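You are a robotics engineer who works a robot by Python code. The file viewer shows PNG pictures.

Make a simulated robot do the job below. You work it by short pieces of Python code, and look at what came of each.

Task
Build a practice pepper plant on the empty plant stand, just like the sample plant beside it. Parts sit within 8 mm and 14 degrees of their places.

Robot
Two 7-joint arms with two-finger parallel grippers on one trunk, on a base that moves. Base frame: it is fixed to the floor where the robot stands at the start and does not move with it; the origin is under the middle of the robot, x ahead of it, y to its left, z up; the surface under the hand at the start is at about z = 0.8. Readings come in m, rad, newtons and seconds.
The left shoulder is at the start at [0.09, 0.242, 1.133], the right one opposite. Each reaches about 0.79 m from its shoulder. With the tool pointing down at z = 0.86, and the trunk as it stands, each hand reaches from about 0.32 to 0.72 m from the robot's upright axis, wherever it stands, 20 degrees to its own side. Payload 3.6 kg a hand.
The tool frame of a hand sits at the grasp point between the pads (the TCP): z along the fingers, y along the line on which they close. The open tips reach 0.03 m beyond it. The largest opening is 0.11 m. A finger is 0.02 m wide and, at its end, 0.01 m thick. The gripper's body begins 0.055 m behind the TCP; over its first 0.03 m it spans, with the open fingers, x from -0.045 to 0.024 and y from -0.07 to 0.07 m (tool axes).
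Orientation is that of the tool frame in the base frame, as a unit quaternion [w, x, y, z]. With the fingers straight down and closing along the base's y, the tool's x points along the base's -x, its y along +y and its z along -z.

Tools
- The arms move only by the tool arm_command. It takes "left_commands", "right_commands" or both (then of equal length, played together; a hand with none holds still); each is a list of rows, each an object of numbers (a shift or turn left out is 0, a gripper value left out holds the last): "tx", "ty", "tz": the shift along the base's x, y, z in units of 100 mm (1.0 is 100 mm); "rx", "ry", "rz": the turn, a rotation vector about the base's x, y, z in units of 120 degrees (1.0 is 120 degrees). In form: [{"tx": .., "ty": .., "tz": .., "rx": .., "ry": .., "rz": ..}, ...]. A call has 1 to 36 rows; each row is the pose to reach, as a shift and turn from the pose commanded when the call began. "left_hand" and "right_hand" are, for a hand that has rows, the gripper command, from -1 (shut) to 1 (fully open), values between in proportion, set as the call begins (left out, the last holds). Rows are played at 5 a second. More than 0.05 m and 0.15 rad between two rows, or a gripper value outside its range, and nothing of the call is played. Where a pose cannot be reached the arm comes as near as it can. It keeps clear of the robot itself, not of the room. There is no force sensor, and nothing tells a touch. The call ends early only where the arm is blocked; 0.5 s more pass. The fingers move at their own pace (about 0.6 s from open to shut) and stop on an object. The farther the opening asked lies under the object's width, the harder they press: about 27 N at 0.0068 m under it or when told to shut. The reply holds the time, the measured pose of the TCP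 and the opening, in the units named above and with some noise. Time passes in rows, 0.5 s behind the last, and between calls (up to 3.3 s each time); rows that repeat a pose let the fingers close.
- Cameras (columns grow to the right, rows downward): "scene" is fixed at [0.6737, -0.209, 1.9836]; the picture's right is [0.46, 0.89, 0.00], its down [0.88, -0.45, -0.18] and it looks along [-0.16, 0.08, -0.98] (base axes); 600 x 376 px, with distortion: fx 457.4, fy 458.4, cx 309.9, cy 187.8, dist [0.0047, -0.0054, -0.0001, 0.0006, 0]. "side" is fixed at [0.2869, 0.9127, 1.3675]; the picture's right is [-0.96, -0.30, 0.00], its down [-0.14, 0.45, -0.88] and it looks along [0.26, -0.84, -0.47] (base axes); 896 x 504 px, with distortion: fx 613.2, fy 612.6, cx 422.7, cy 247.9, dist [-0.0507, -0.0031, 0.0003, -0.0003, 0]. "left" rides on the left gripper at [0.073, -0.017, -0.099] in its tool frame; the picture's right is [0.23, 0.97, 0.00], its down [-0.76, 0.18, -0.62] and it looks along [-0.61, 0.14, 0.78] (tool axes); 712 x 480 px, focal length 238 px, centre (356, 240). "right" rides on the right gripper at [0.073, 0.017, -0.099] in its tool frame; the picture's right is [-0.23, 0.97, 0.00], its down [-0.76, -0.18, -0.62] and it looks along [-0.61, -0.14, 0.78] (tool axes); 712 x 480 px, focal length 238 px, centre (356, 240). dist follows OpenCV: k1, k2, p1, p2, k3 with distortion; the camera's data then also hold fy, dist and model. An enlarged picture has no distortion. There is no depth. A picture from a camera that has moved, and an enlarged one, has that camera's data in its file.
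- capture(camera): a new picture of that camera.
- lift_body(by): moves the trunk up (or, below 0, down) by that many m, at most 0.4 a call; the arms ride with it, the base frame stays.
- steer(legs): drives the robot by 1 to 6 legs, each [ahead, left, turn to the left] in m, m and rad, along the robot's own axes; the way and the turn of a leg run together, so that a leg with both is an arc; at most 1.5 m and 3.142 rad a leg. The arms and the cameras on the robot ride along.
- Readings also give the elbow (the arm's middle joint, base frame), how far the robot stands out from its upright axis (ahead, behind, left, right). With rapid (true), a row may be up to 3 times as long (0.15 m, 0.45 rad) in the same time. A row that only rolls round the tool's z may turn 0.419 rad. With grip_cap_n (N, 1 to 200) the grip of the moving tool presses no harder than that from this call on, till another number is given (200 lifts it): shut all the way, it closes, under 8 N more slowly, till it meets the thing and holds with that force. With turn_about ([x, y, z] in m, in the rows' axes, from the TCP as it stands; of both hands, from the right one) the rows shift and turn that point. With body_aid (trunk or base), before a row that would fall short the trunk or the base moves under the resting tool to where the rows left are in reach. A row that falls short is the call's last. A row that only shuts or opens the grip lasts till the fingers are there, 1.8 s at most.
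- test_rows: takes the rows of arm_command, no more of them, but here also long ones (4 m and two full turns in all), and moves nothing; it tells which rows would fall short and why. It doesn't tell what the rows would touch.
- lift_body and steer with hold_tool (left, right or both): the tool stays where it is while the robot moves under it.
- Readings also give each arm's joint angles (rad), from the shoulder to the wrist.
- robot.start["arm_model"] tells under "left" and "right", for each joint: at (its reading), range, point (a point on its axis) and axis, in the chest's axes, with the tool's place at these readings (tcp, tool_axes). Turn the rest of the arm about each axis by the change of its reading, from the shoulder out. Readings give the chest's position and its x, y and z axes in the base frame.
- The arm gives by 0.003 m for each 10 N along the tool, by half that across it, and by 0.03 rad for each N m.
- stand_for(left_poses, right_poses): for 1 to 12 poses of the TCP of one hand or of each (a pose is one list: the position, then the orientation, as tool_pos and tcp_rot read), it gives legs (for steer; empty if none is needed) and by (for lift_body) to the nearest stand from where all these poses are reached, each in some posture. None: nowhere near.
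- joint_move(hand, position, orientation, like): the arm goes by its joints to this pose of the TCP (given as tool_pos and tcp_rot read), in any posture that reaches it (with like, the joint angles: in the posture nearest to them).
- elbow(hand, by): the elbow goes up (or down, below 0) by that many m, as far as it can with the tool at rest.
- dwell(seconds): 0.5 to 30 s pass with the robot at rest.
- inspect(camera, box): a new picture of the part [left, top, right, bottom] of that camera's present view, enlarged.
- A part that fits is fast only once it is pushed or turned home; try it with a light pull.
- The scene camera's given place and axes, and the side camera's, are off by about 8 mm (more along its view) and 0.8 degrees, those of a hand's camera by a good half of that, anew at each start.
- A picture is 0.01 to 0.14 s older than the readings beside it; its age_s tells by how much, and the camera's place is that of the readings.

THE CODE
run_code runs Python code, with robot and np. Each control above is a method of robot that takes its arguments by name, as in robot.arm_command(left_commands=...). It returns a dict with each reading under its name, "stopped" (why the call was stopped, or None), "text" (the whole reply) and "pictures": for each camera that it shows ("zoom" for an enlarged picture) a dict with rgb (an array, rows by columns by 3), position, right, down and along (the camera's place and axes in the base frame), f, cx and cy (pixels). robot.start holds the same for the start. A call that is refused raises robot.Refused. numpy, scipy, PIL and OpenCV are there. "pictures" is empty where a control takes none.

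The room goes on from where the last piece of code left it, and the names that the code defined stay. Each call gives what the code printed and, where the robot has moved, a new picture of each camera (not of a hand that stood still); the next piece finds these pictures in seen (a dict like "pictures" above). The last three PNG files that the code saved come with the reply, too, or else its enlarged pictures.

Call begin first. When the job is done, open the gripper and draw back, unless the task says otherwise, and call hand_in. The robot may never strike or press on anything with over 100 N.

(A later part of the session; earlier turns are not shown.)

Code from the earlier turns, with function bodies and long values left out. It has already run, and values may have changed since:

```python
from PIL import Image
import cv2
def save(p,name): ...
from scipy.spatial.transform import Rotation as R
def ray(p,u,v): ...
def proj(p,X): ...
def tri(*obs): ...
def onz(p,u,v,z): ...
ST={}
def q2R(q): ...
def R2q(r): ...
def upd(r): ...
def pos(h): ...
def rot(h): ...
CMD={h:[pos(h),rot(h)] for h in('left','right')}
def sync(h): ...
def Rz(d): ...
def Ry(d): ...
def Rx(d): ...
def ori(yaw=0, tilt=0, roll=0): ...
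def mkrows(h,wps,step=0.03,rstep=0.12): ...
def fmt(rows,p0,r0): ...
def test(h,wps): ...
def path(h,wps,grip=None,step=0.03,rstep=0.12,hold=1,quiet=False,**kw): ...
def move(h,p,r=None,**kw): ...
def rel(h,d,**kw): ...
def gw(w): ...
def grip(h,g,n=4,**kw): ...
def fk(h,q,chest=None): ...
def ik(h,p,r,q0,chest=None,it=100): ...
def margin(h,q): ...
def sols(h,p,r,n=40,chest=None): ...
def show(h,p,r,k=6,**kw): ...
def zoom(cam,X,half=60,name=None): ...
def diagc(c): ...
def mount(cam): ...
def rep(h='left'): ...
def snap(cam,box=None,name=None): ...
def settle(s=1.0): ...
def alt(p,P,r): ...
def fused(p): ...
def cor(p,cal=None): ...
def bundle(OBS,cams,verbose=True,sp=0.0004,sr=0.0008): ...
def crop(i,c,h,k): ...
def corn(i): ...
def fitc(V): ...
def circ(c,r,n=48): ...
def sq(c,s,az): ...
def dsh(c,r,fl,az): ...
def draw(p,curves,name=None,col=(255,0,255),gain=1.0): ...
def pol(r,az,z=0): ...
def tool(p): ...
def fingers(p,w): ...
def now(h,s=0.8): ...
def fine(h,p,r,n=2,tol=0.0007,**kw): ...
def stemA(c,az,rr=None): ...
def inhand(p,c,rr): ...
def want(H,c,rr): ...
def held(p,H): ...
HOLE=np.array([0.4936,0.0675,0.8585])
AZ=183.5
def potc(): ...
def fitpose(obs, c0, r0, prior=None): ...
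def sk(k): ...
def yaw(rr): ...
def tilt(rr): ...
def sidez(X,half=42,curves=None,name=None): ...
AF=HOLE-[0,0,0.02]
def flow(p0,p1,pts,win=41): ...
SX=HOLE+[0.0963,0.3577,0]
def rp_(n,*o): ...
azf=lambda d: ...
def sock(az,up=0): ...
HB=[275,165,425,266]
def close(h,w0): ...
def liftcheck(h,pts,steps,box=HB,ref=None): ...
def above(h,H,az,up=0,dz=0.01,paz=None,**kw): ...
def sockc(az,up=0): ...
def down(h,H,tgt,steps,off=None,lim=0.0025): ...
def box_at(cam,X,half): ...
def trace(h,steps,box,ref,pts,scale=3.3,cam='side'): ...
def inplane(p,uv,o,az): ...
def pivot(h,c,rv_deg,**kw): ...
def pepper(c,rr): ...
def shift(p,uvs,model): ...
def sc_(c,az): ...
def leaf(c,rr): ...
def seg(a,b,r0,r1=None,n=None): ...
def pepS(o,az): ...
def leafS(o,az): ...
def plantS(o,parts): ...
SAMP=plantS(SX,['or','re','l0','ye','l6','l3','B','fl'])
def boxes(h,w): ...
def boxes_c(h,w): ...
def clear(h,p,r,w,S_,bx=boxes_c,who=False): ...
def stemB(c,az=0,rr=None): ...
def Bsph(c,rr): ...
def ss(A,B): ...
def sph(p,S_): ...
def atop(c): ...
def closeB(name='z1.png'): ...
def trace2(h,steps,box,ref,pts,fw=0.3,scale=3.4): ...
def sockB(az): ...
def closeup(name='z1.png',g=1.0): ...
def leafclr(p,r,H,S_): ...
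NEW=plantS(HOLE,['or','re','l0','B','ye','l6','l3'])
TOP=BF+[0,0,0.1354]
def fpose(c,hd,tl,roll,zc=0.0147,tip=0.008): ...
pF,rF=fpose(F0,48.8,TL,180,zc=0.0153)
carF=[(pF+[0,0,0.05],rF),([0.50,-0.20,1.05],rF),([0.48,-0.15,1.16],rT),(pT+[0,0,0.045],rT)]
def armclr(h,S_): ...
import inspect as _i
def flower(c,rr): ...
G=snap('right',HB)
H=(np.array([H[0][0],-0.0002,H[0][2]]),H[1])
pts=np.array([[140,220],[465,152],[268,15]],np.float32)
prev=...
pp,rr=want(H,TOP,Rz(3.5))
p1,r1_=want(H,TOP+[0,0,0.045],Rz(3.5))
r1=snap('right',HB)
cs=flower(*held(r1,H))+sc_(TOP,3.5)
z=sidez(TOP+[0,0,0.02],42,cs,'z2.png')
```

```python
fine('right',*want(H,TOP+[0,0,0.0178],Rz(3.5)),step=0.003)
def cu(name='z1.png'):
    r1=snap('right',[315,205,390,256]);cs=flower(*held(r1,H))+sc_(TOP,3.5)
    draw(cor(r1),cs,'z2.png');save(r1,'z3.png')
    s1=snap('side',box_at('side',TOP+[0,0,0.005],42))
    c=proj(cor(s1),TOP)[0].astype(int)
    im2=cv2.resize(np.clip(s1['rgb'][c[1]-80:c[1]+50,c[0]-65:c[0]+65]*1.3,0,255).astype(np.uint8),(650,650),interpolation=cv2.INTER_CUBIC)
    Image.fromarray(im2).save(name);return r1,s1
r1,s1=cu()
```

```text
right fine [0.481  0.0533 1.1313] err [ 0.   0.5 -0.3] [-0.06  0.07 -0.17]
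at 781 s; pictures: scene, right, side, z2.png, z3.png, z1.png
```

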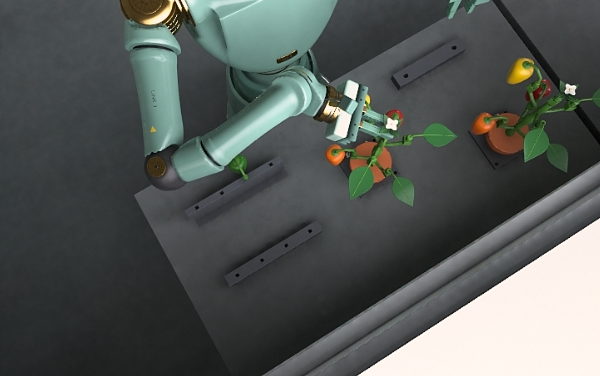

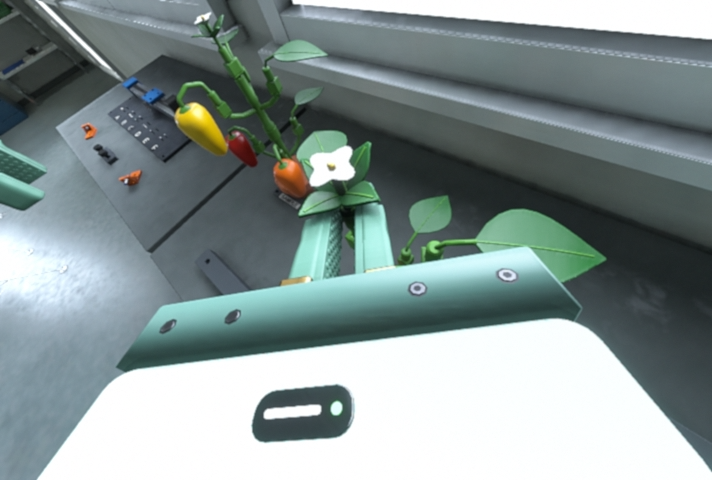

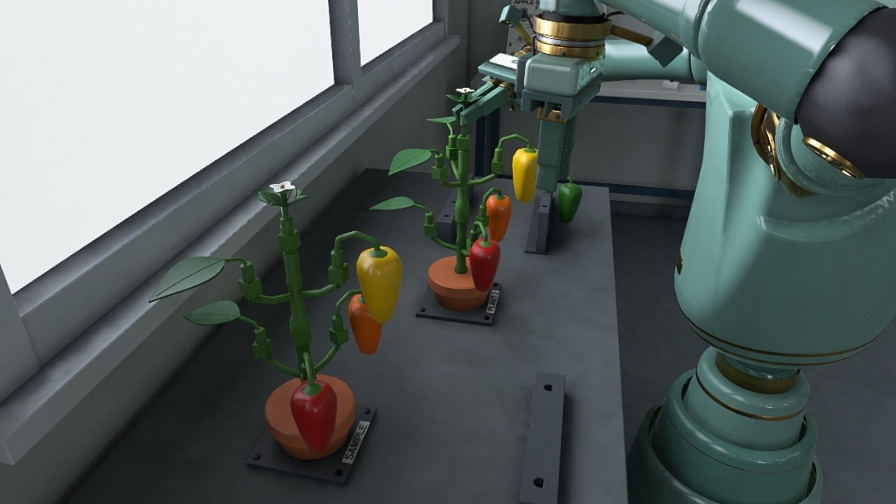

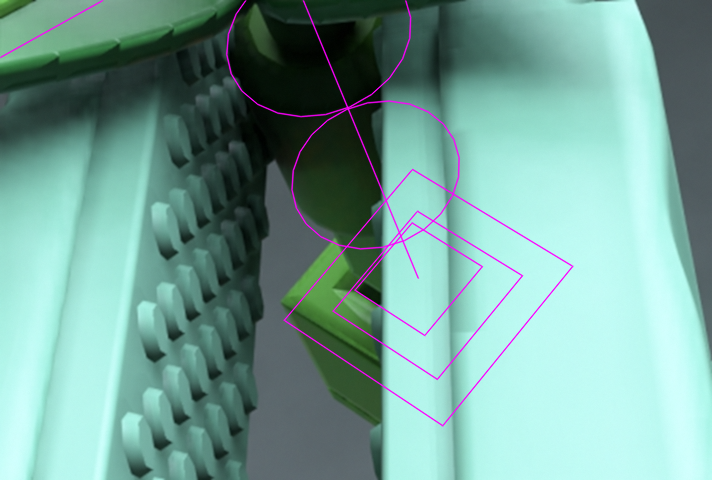

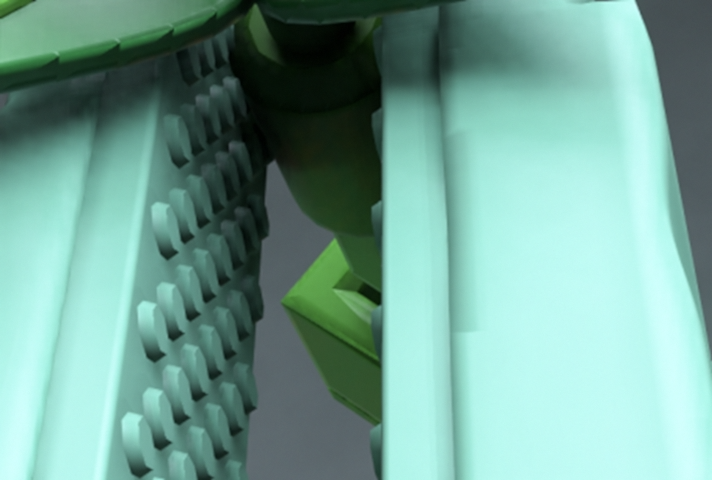

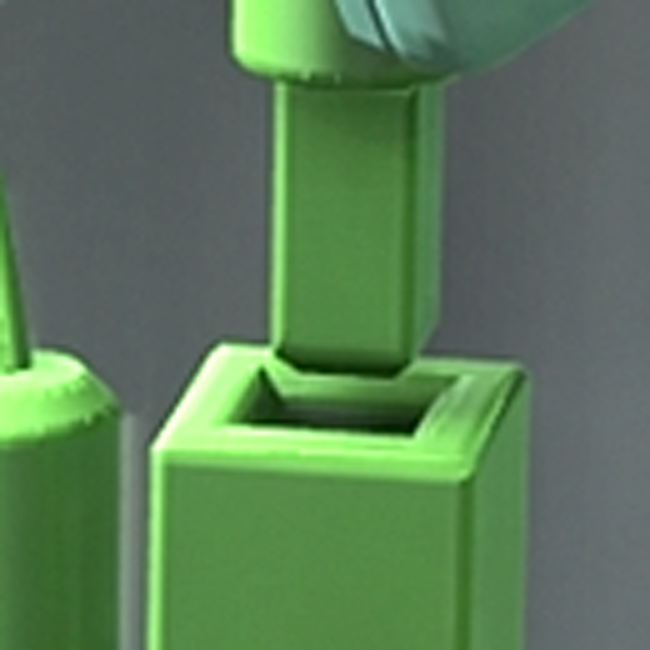

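```python
rel('right',[0.0005,0.0001,0],step=0.002,quiet=True);settle(0.5)
off=down('right',H,TOP,[0.002,0.002,0.002,0.002],lim=0.0015)
r1,s1=cu()
```

```text
part-target mm [ 0.6  0.4 15.7] give [ 0.6 -0.1  0.3] tilt [0.05 0.11] yaw 3.4 0.0109
part-target mm [ 0.4 -0.2 14. ] give [ 0.4 -0.7  0.6] tilt [0.1  0.12] yaw 3.3 0.0109
part-target mm [ 1.   0.3 11.6] give [ 0.9 -0.2  0.2] tilt [0.05 0.01] yaw 3.3 0.0109
part-target mm [0.2 0.3 9.9] give [ 0.2 -0.2  0.5] tilt [ 0.13 -0.03] yaw 3.4 0.0109
at 786 s; pictures: scene, right, side, z2.png, z3.png, z1.png
```

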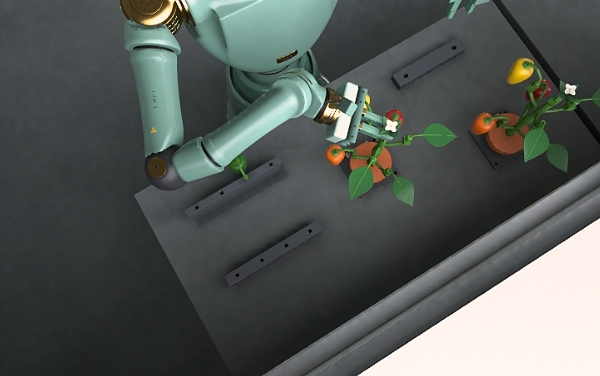

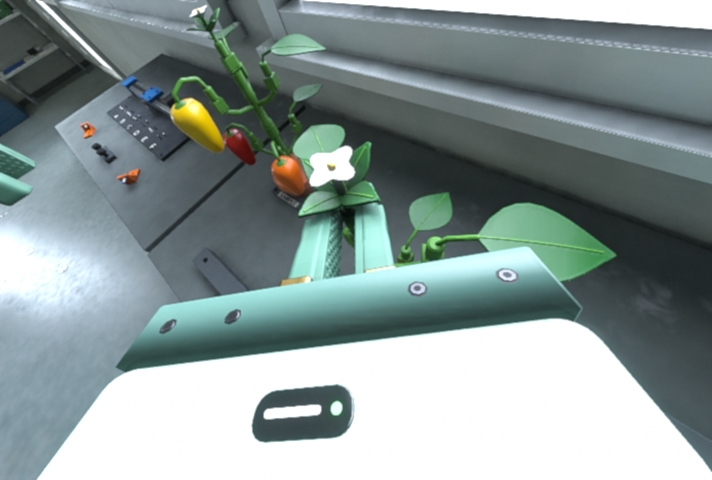

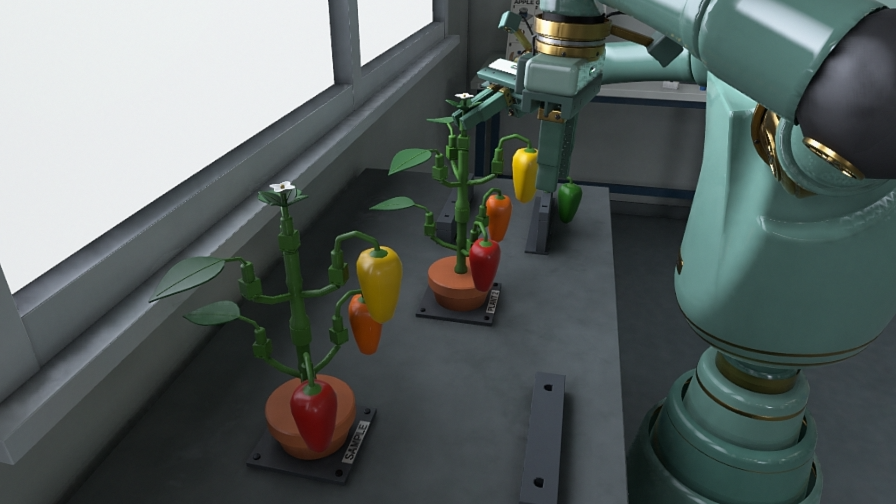

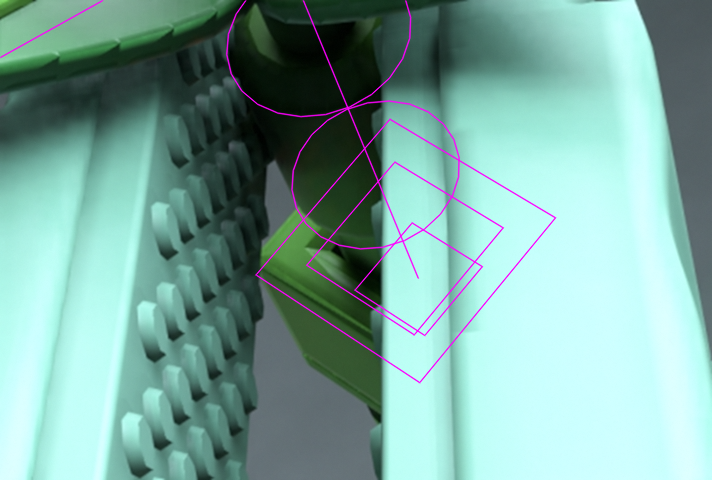

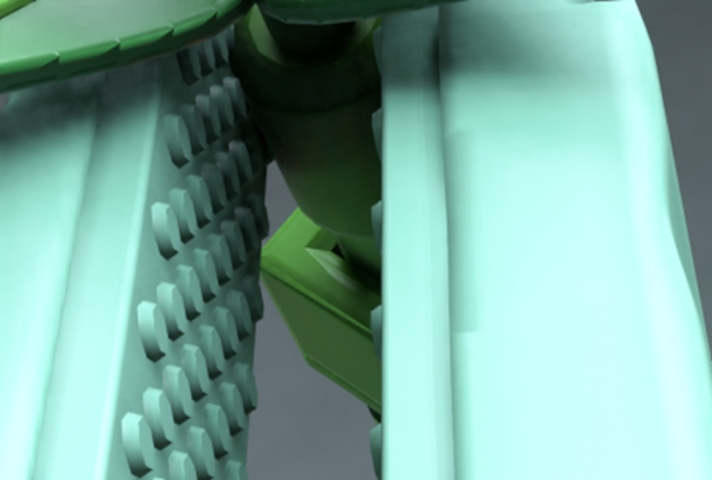

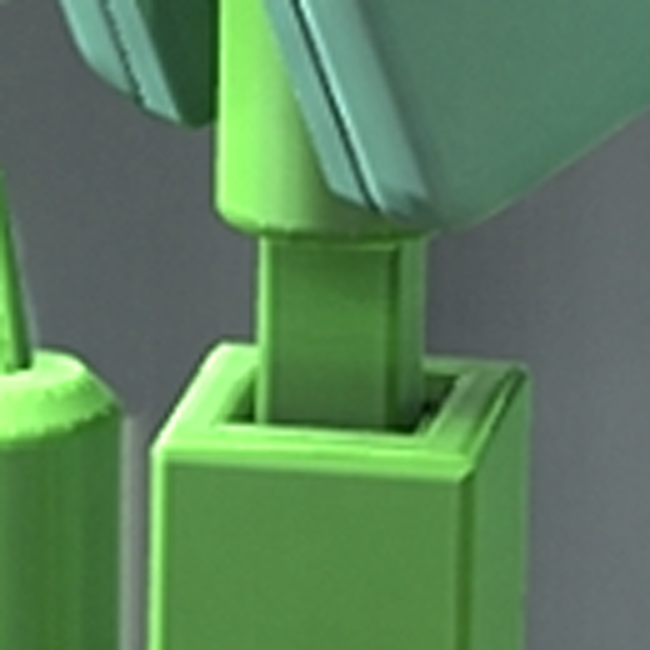

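```python
off=down('right',H,TOP,[0.003,0.003,0.002,0.0015,0.0015,0.0015,0.0015,0.001],off=off,lim=0.003)
r1,s1=cu()
```

```text
part-target mm [ 0.  -0.2  6.8] give [-0.  -0.7  0.4] tilt [ 0.09 -0.02] yaw 3.4 0.0109
part-target mm [ 0.  -0.3  5.1] give [ 0.  -0.9  1.7] tilt [ 0.09 -0.05] yaw 3.4 0.0109
part-target mm [ 0.4 -0.4  2.7] give [ 0.4 -0.9  1.3] tilt [ 0.04 -0.06] yaw 3.4 0.0109
part-target mm [0.5 0.1 0.4] give [ 0.5 -0.4  0.5] tilt [ 0.17 -0.03] yaw 3.4 0.0109
part-target mm [0.5 0.5 0.3] give [ 0.4 -0.1  1.8] tilt [-0.1  -0.21] yaw 3.5 0.0109
part-target mm [-0.4  0.6  0. ] give [-0.6 -0.1  3. ] tilt [-0.19 -0.27] yaw 3.5 0.0109
part-target mm [0.5 0.1 0.3] give [ 0.3 -0.7  4.7] tilt [-0.33 -0.43] yaw 3.6 0.0109
resist
at 794 s; pictures: scene, right, side, z2.png, z3.png, z1.png
```

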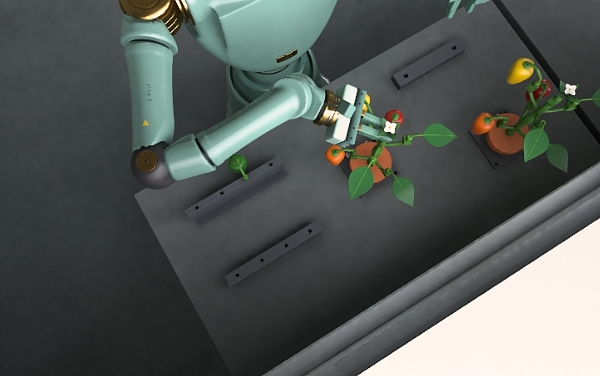

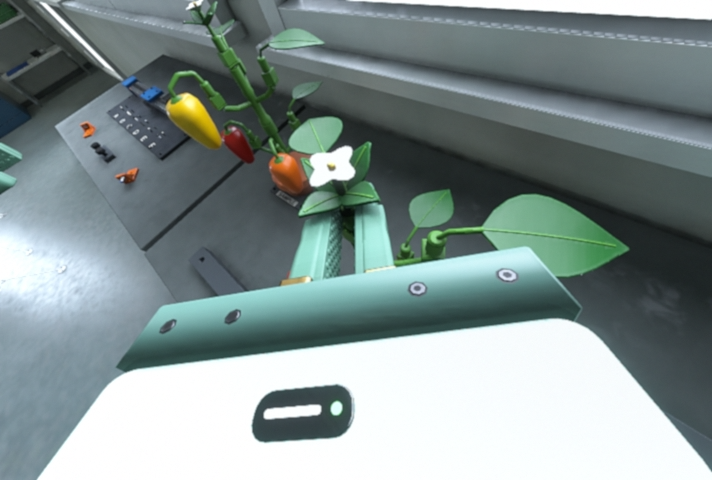

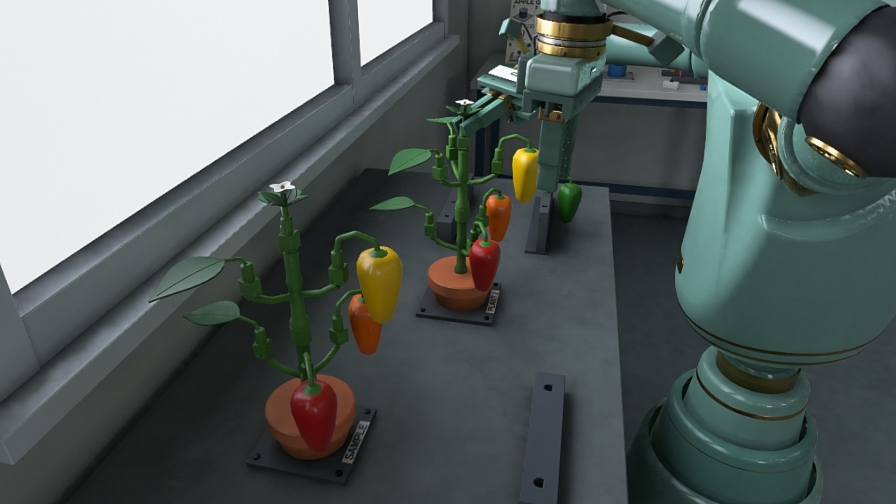

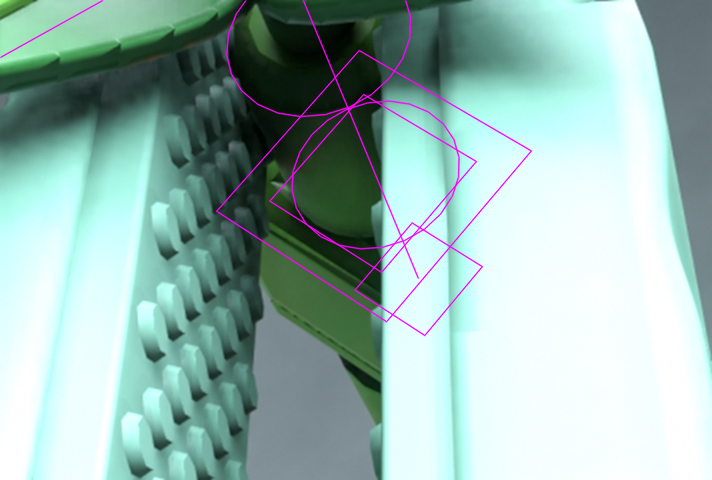

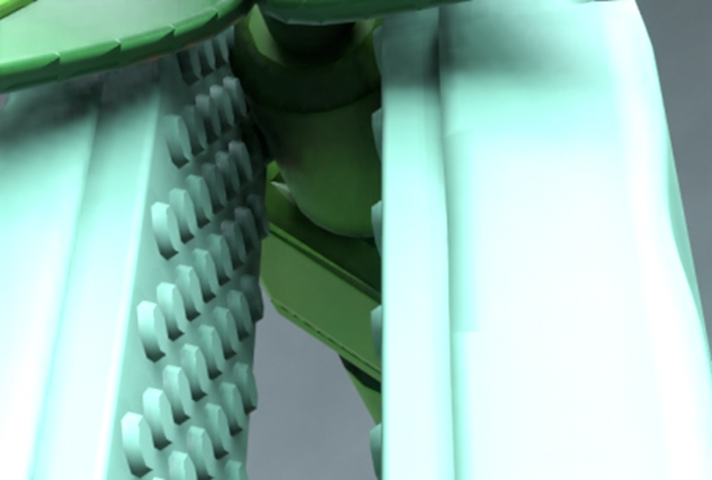

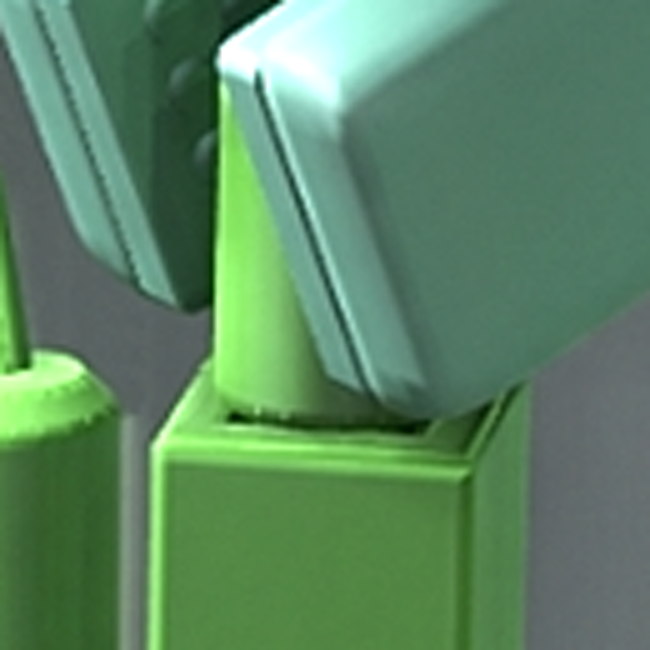

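```python
off=down('right',H,TOP,[-0.002,-0.0018],off=off)
grip('right',gw(0.024),n=5);settle(0.5)
p0=CMD['right'][0].copy();rr=CMD['right'][1]
outs=[p0+pol(-0.015,48.5,0.002),p0+pol(-0.05,48.5,0.012),p0+pol(-0.07,48.5,0.04)]
print([clear('right',p,rr,0.024,NEW,who=True) for p in outs])
print(test('right',[(p,rr) for p in outs])['text'])
r1,s1=cu()
```

```text
part-target mm [ 1.2 -0.1  0.5] give [ 1.1 -0.7  2.9] tilt [-0.17 -0.17] yaw 3.7 0.0109
part-target mm [0.4 0.4 0.6] give [ 0.4 -0.2  1.3] tilt [-0.   -0.07] yaw 3.7 0.0109
right at [0.4829 0.0504 1.113 ] err mm [ 2.  -0.9 -0.8] deg [-0.48  0.53  0.38] w 0.0238
[(np.float64(0.0075), 0, array([0.494, 0.068, 1.084])), (np.float64(0.0201), 0, array([0.439, 0.064, 1.09 ])), (np.float64(0.046), 0, array([0.42 , 0.063, 1.096]))]
every row is in reach
every row is in reach
at 799 s; pictures: scene, right, side, z2.png, z3.png, z1.png
```

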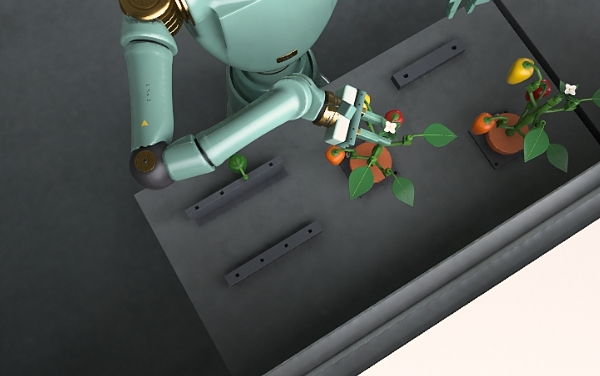

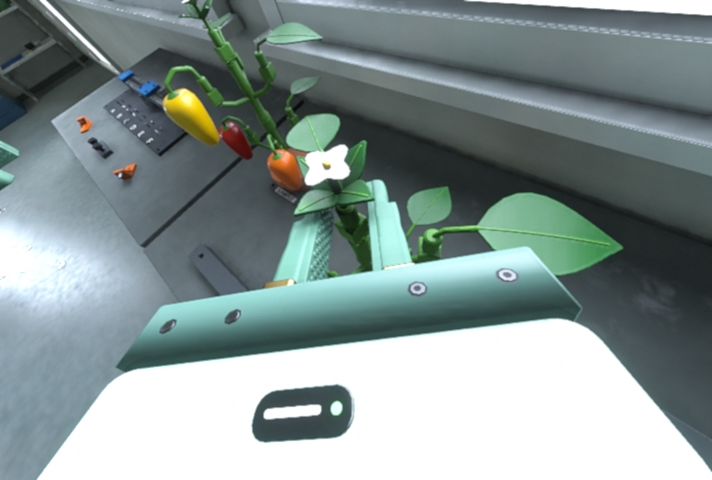

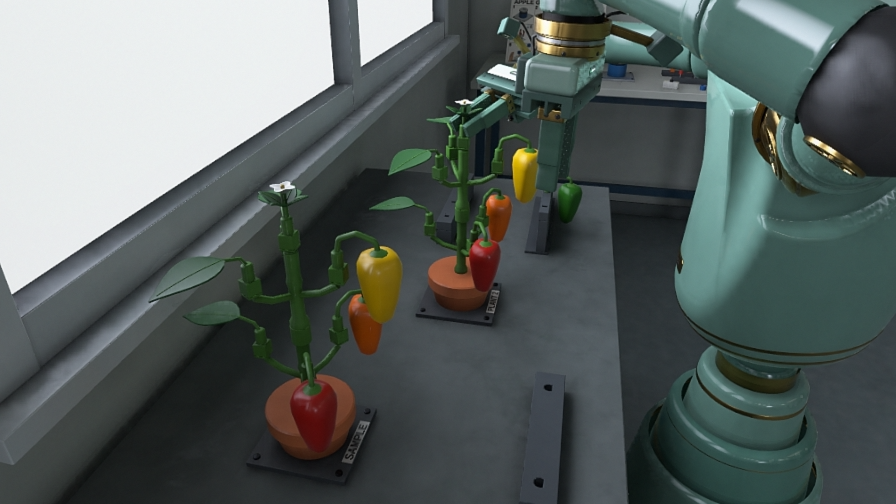

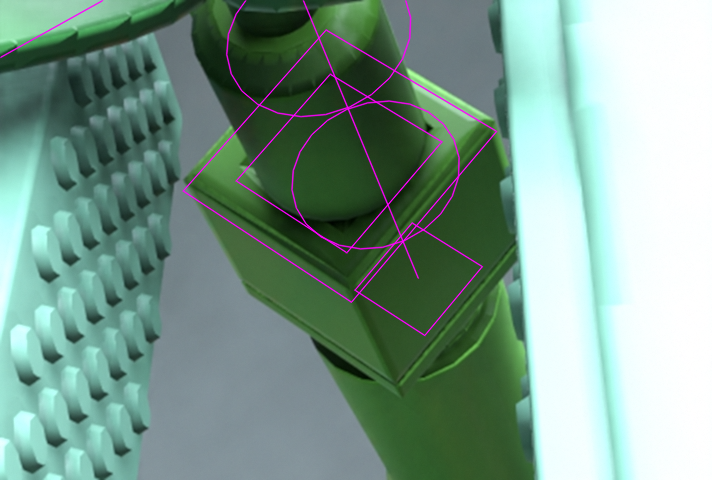

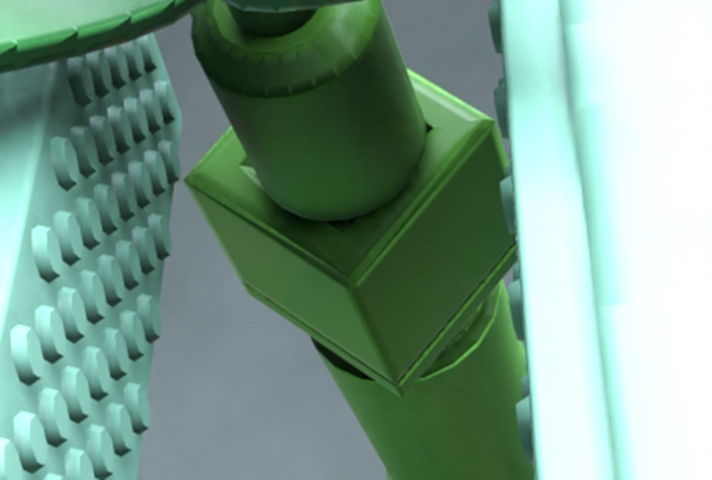

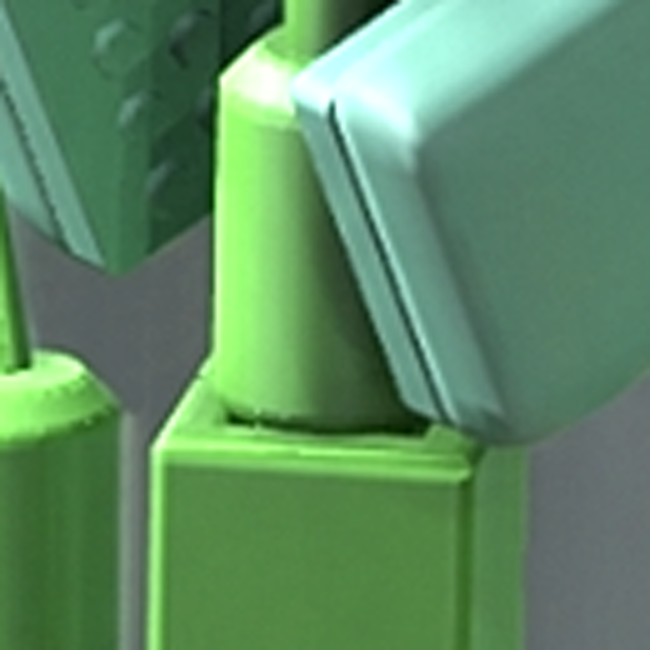

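```python
path('right',[(outs[0],rr)],step=0.004)
path('right',[(outs[1],rr),(outs[2],rr)],step=0.008)
print(np.round(ST['right_joint angles'],2))
VF=snap('right',[250,110,430,231],'z1.png')
z=sidez(TOP+[0,0,0.02],42,flower(TOP,Rz(3.5)),'z2.png')
ST_=SX+(TOP-HOLE)
z=sidez(ST_+[0,0,0.02],60,flower(ST_,Rz(3.5)),'z3.png')
```

```text
right at [0.4713 0.0405 1.1148] err mm [ 0.4  0.4 -1. ] deg [-0.47  0.36  0.48] w 0.0238
right at [ 0.4349 -0.0027  1.1532] err mm [ 0.4 -1.6 -0.6] deg [-0.44  0.44  0.35] w 0.0238
[ 1.74  0.7  -1.39  2.4  -2.71  1.16  0.8 ]
zoom 323 side f 3641.2 None
zoom 325 side f 2549.3 None
at 802 s; pictures: scene, right, side, z1.png, z2.png, z3.png
```

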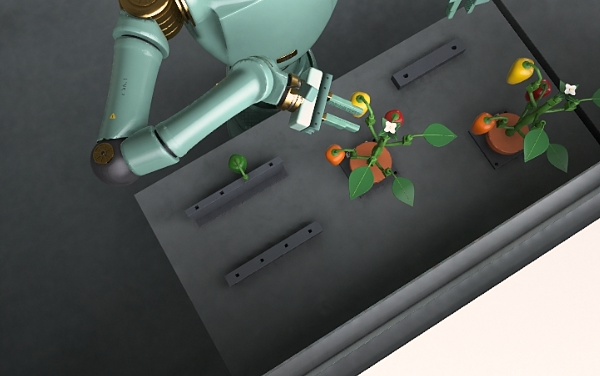

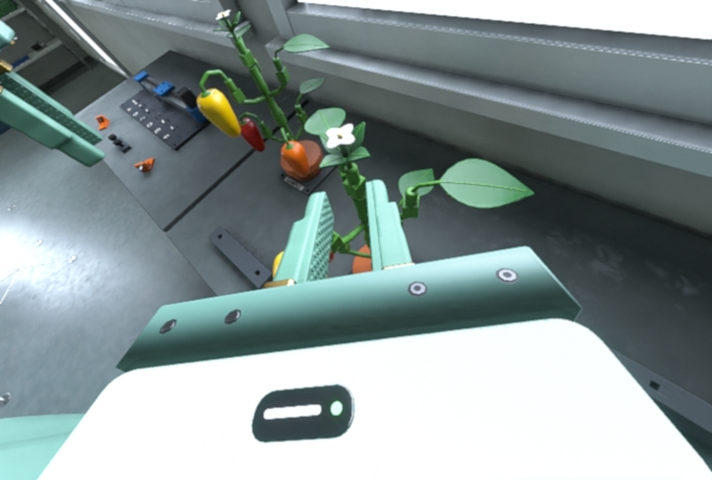

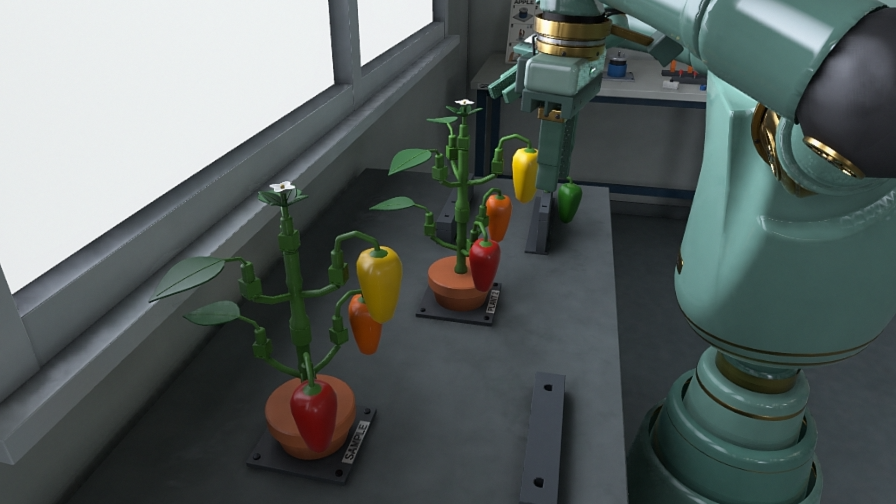

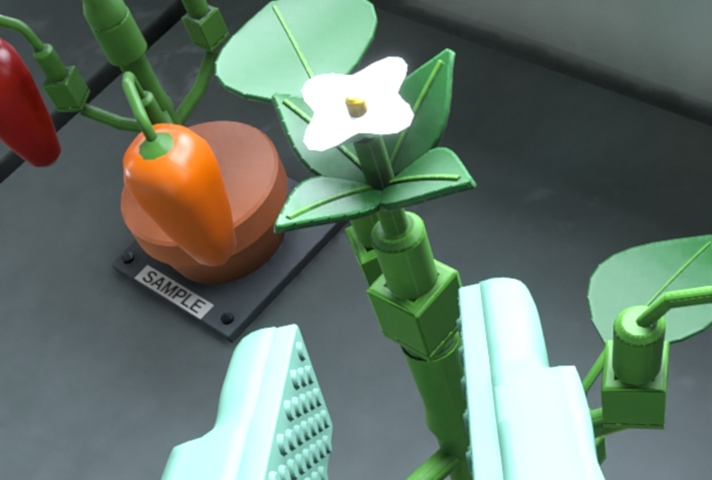

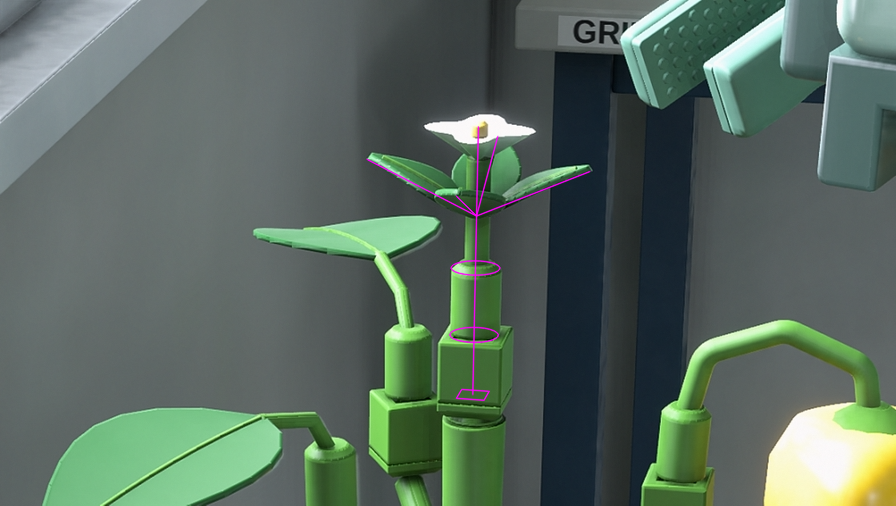

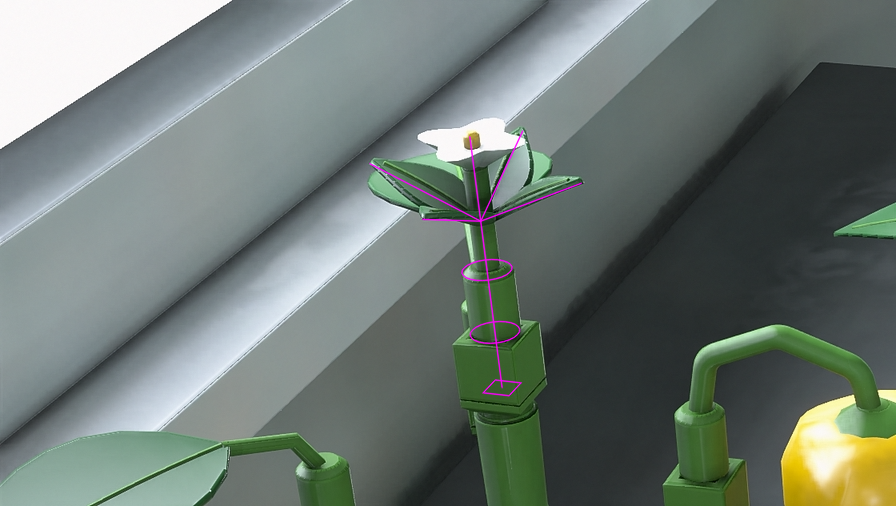

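```python
wp=[(np.array([0.44,-0.04,1.19]),rr),(np.array([0.47,-0.20,1.20]),rr),(np.array([0.48,-0.27,1.18]),rr)]
print(test('right',wp)['text'])
path('right',wp,step=0.02)
grip('right',1.0,n=4)
sync('left');print(clear('left',*CMD['left'],0.11,NEW),clear('left',*CMD['left'],0.11,SAMP))
grip('left',1.0,n=4)
settle(2)
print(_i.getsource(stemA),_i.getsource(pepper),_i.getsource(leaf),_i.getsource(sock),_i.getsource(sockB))
```

```text
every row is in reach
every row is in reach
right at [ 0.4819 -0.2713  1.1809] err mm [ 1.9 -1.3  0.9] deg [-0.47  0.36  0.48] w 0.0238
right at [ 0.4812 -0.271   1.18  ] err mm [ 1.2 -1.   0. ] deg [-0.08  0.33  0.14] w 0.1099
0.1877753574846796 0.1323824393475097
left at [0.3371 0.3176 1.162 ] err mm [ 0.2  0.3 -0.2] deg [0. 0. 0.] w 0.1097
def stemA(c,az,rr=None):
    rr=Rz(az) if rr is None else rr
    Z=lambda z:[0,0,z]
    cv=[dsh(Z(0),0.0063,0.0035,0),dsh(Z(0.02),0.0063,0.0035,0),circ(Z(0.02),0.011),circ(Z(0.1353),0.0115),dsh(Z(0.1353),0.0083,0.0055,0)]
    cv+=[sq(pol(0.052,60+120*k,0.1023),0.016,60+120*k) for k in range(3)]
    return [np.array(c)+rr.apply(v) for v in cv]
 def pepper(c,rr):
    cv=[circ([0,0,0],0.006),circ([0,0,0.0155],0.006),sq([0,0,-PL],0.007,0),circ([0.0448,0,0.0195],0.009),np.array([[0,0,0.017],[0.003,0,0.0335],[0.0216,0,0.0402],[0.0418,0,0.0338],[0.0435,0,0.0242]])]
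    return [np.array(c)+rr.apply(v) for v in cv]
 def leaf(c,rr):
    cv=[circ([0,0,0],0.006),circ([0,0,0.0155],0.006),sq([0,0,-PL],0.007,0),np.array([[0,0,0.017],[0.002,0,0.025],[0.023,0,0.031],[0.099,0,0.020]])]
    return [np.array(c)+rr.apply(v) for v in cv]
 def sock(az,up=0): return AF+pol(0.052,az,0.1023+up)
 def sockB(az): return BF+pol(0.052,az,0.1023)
at 811 s; pictures: scene, right, left, side
```

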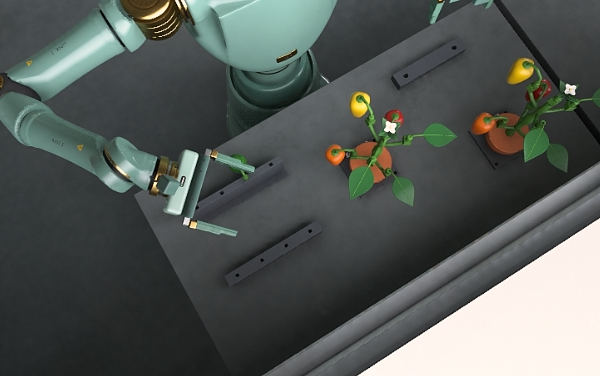

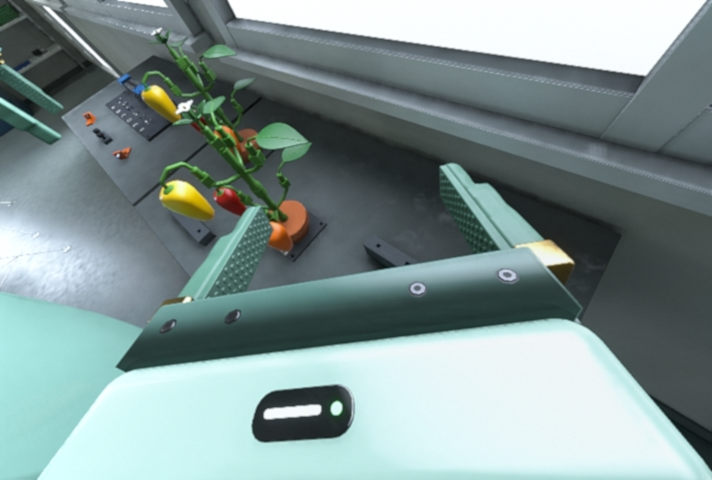

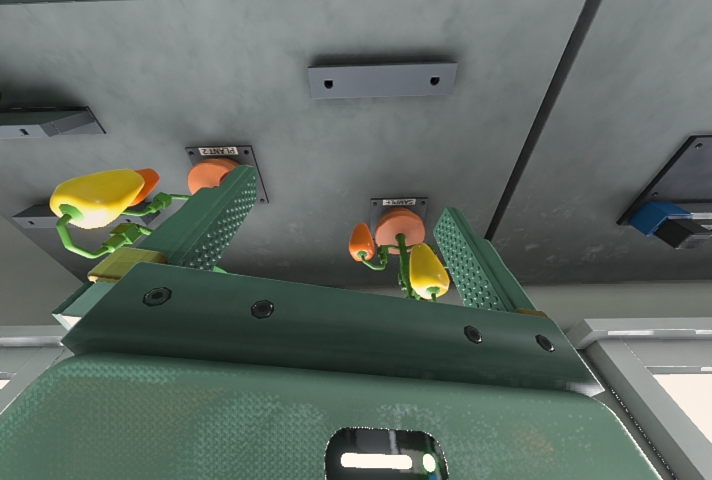

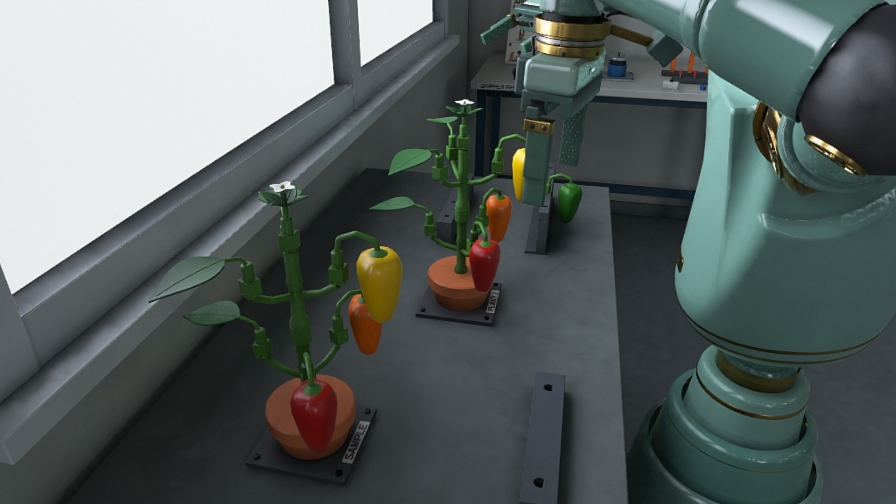

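```python
def plant(d):
    C=[]
    for az in (243.5,123.5): C+=pepper(sock(az)+d,Rz(az))
    C+=leaf(sock(3.5)+d,Rz(3.5))
    C+=pepper(sockB(183.5)+d,Rz(183.5))
    for az in (63.5,303.5): C+=leaf(sockB(az)+d,Rz(az))
    C+=flower(TOP+d,Rz(3.5))
    C+=stemA(AF+d,AZ)[2:4]
    return C
z=sidez(HOLE+[0,0,0.145],112,plant(np.zeros(3)),'z1.png')
z=sidez(SX+[0,0,0.145],150,plant(SX-HOLE),'z2.png')
z=zoom('scene',(HOLE+SX)/2+[0.02,0.02,0.15],95,'z3.png')
```

```text
zoom 327 side f 1366.2 None
zoom 329 side f 1003.8 None
zoom 331 scene f 907.8 z3.png
at 811 s; pictures: z1.png, z2.png, z3.png
```

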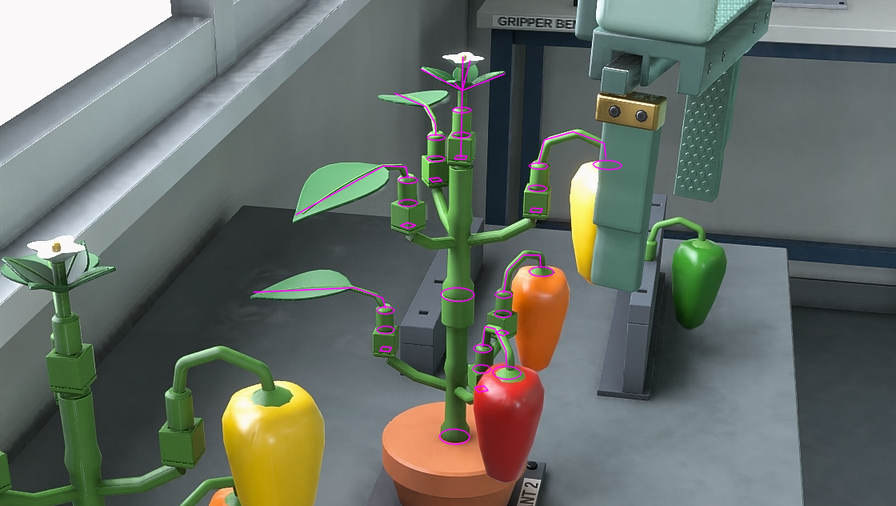

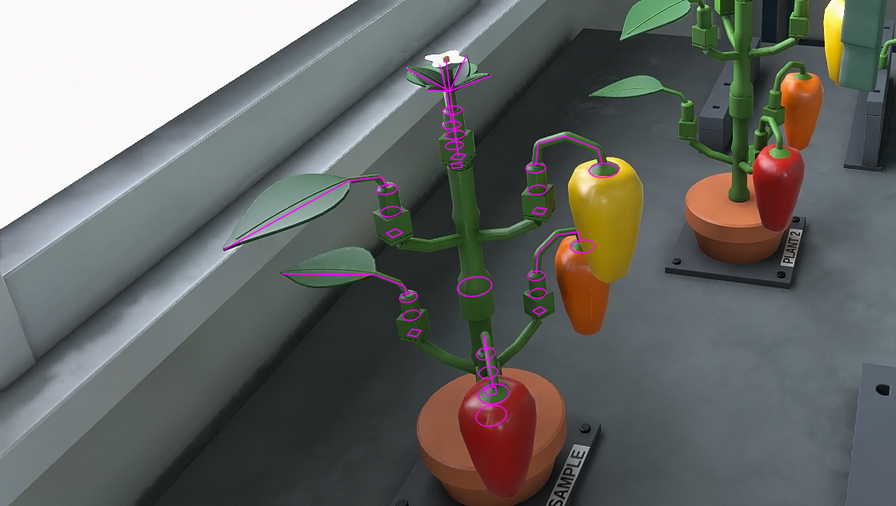

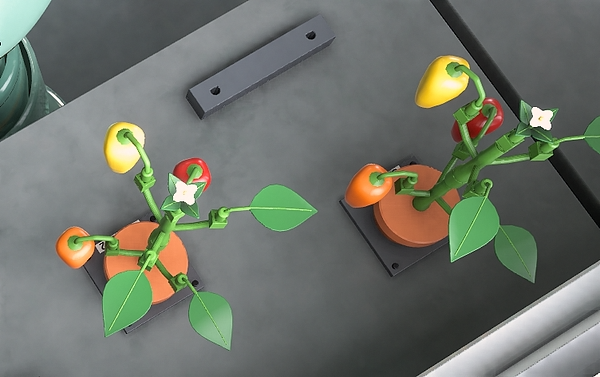

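Request:
hand_in()

```text
Handed in.
```

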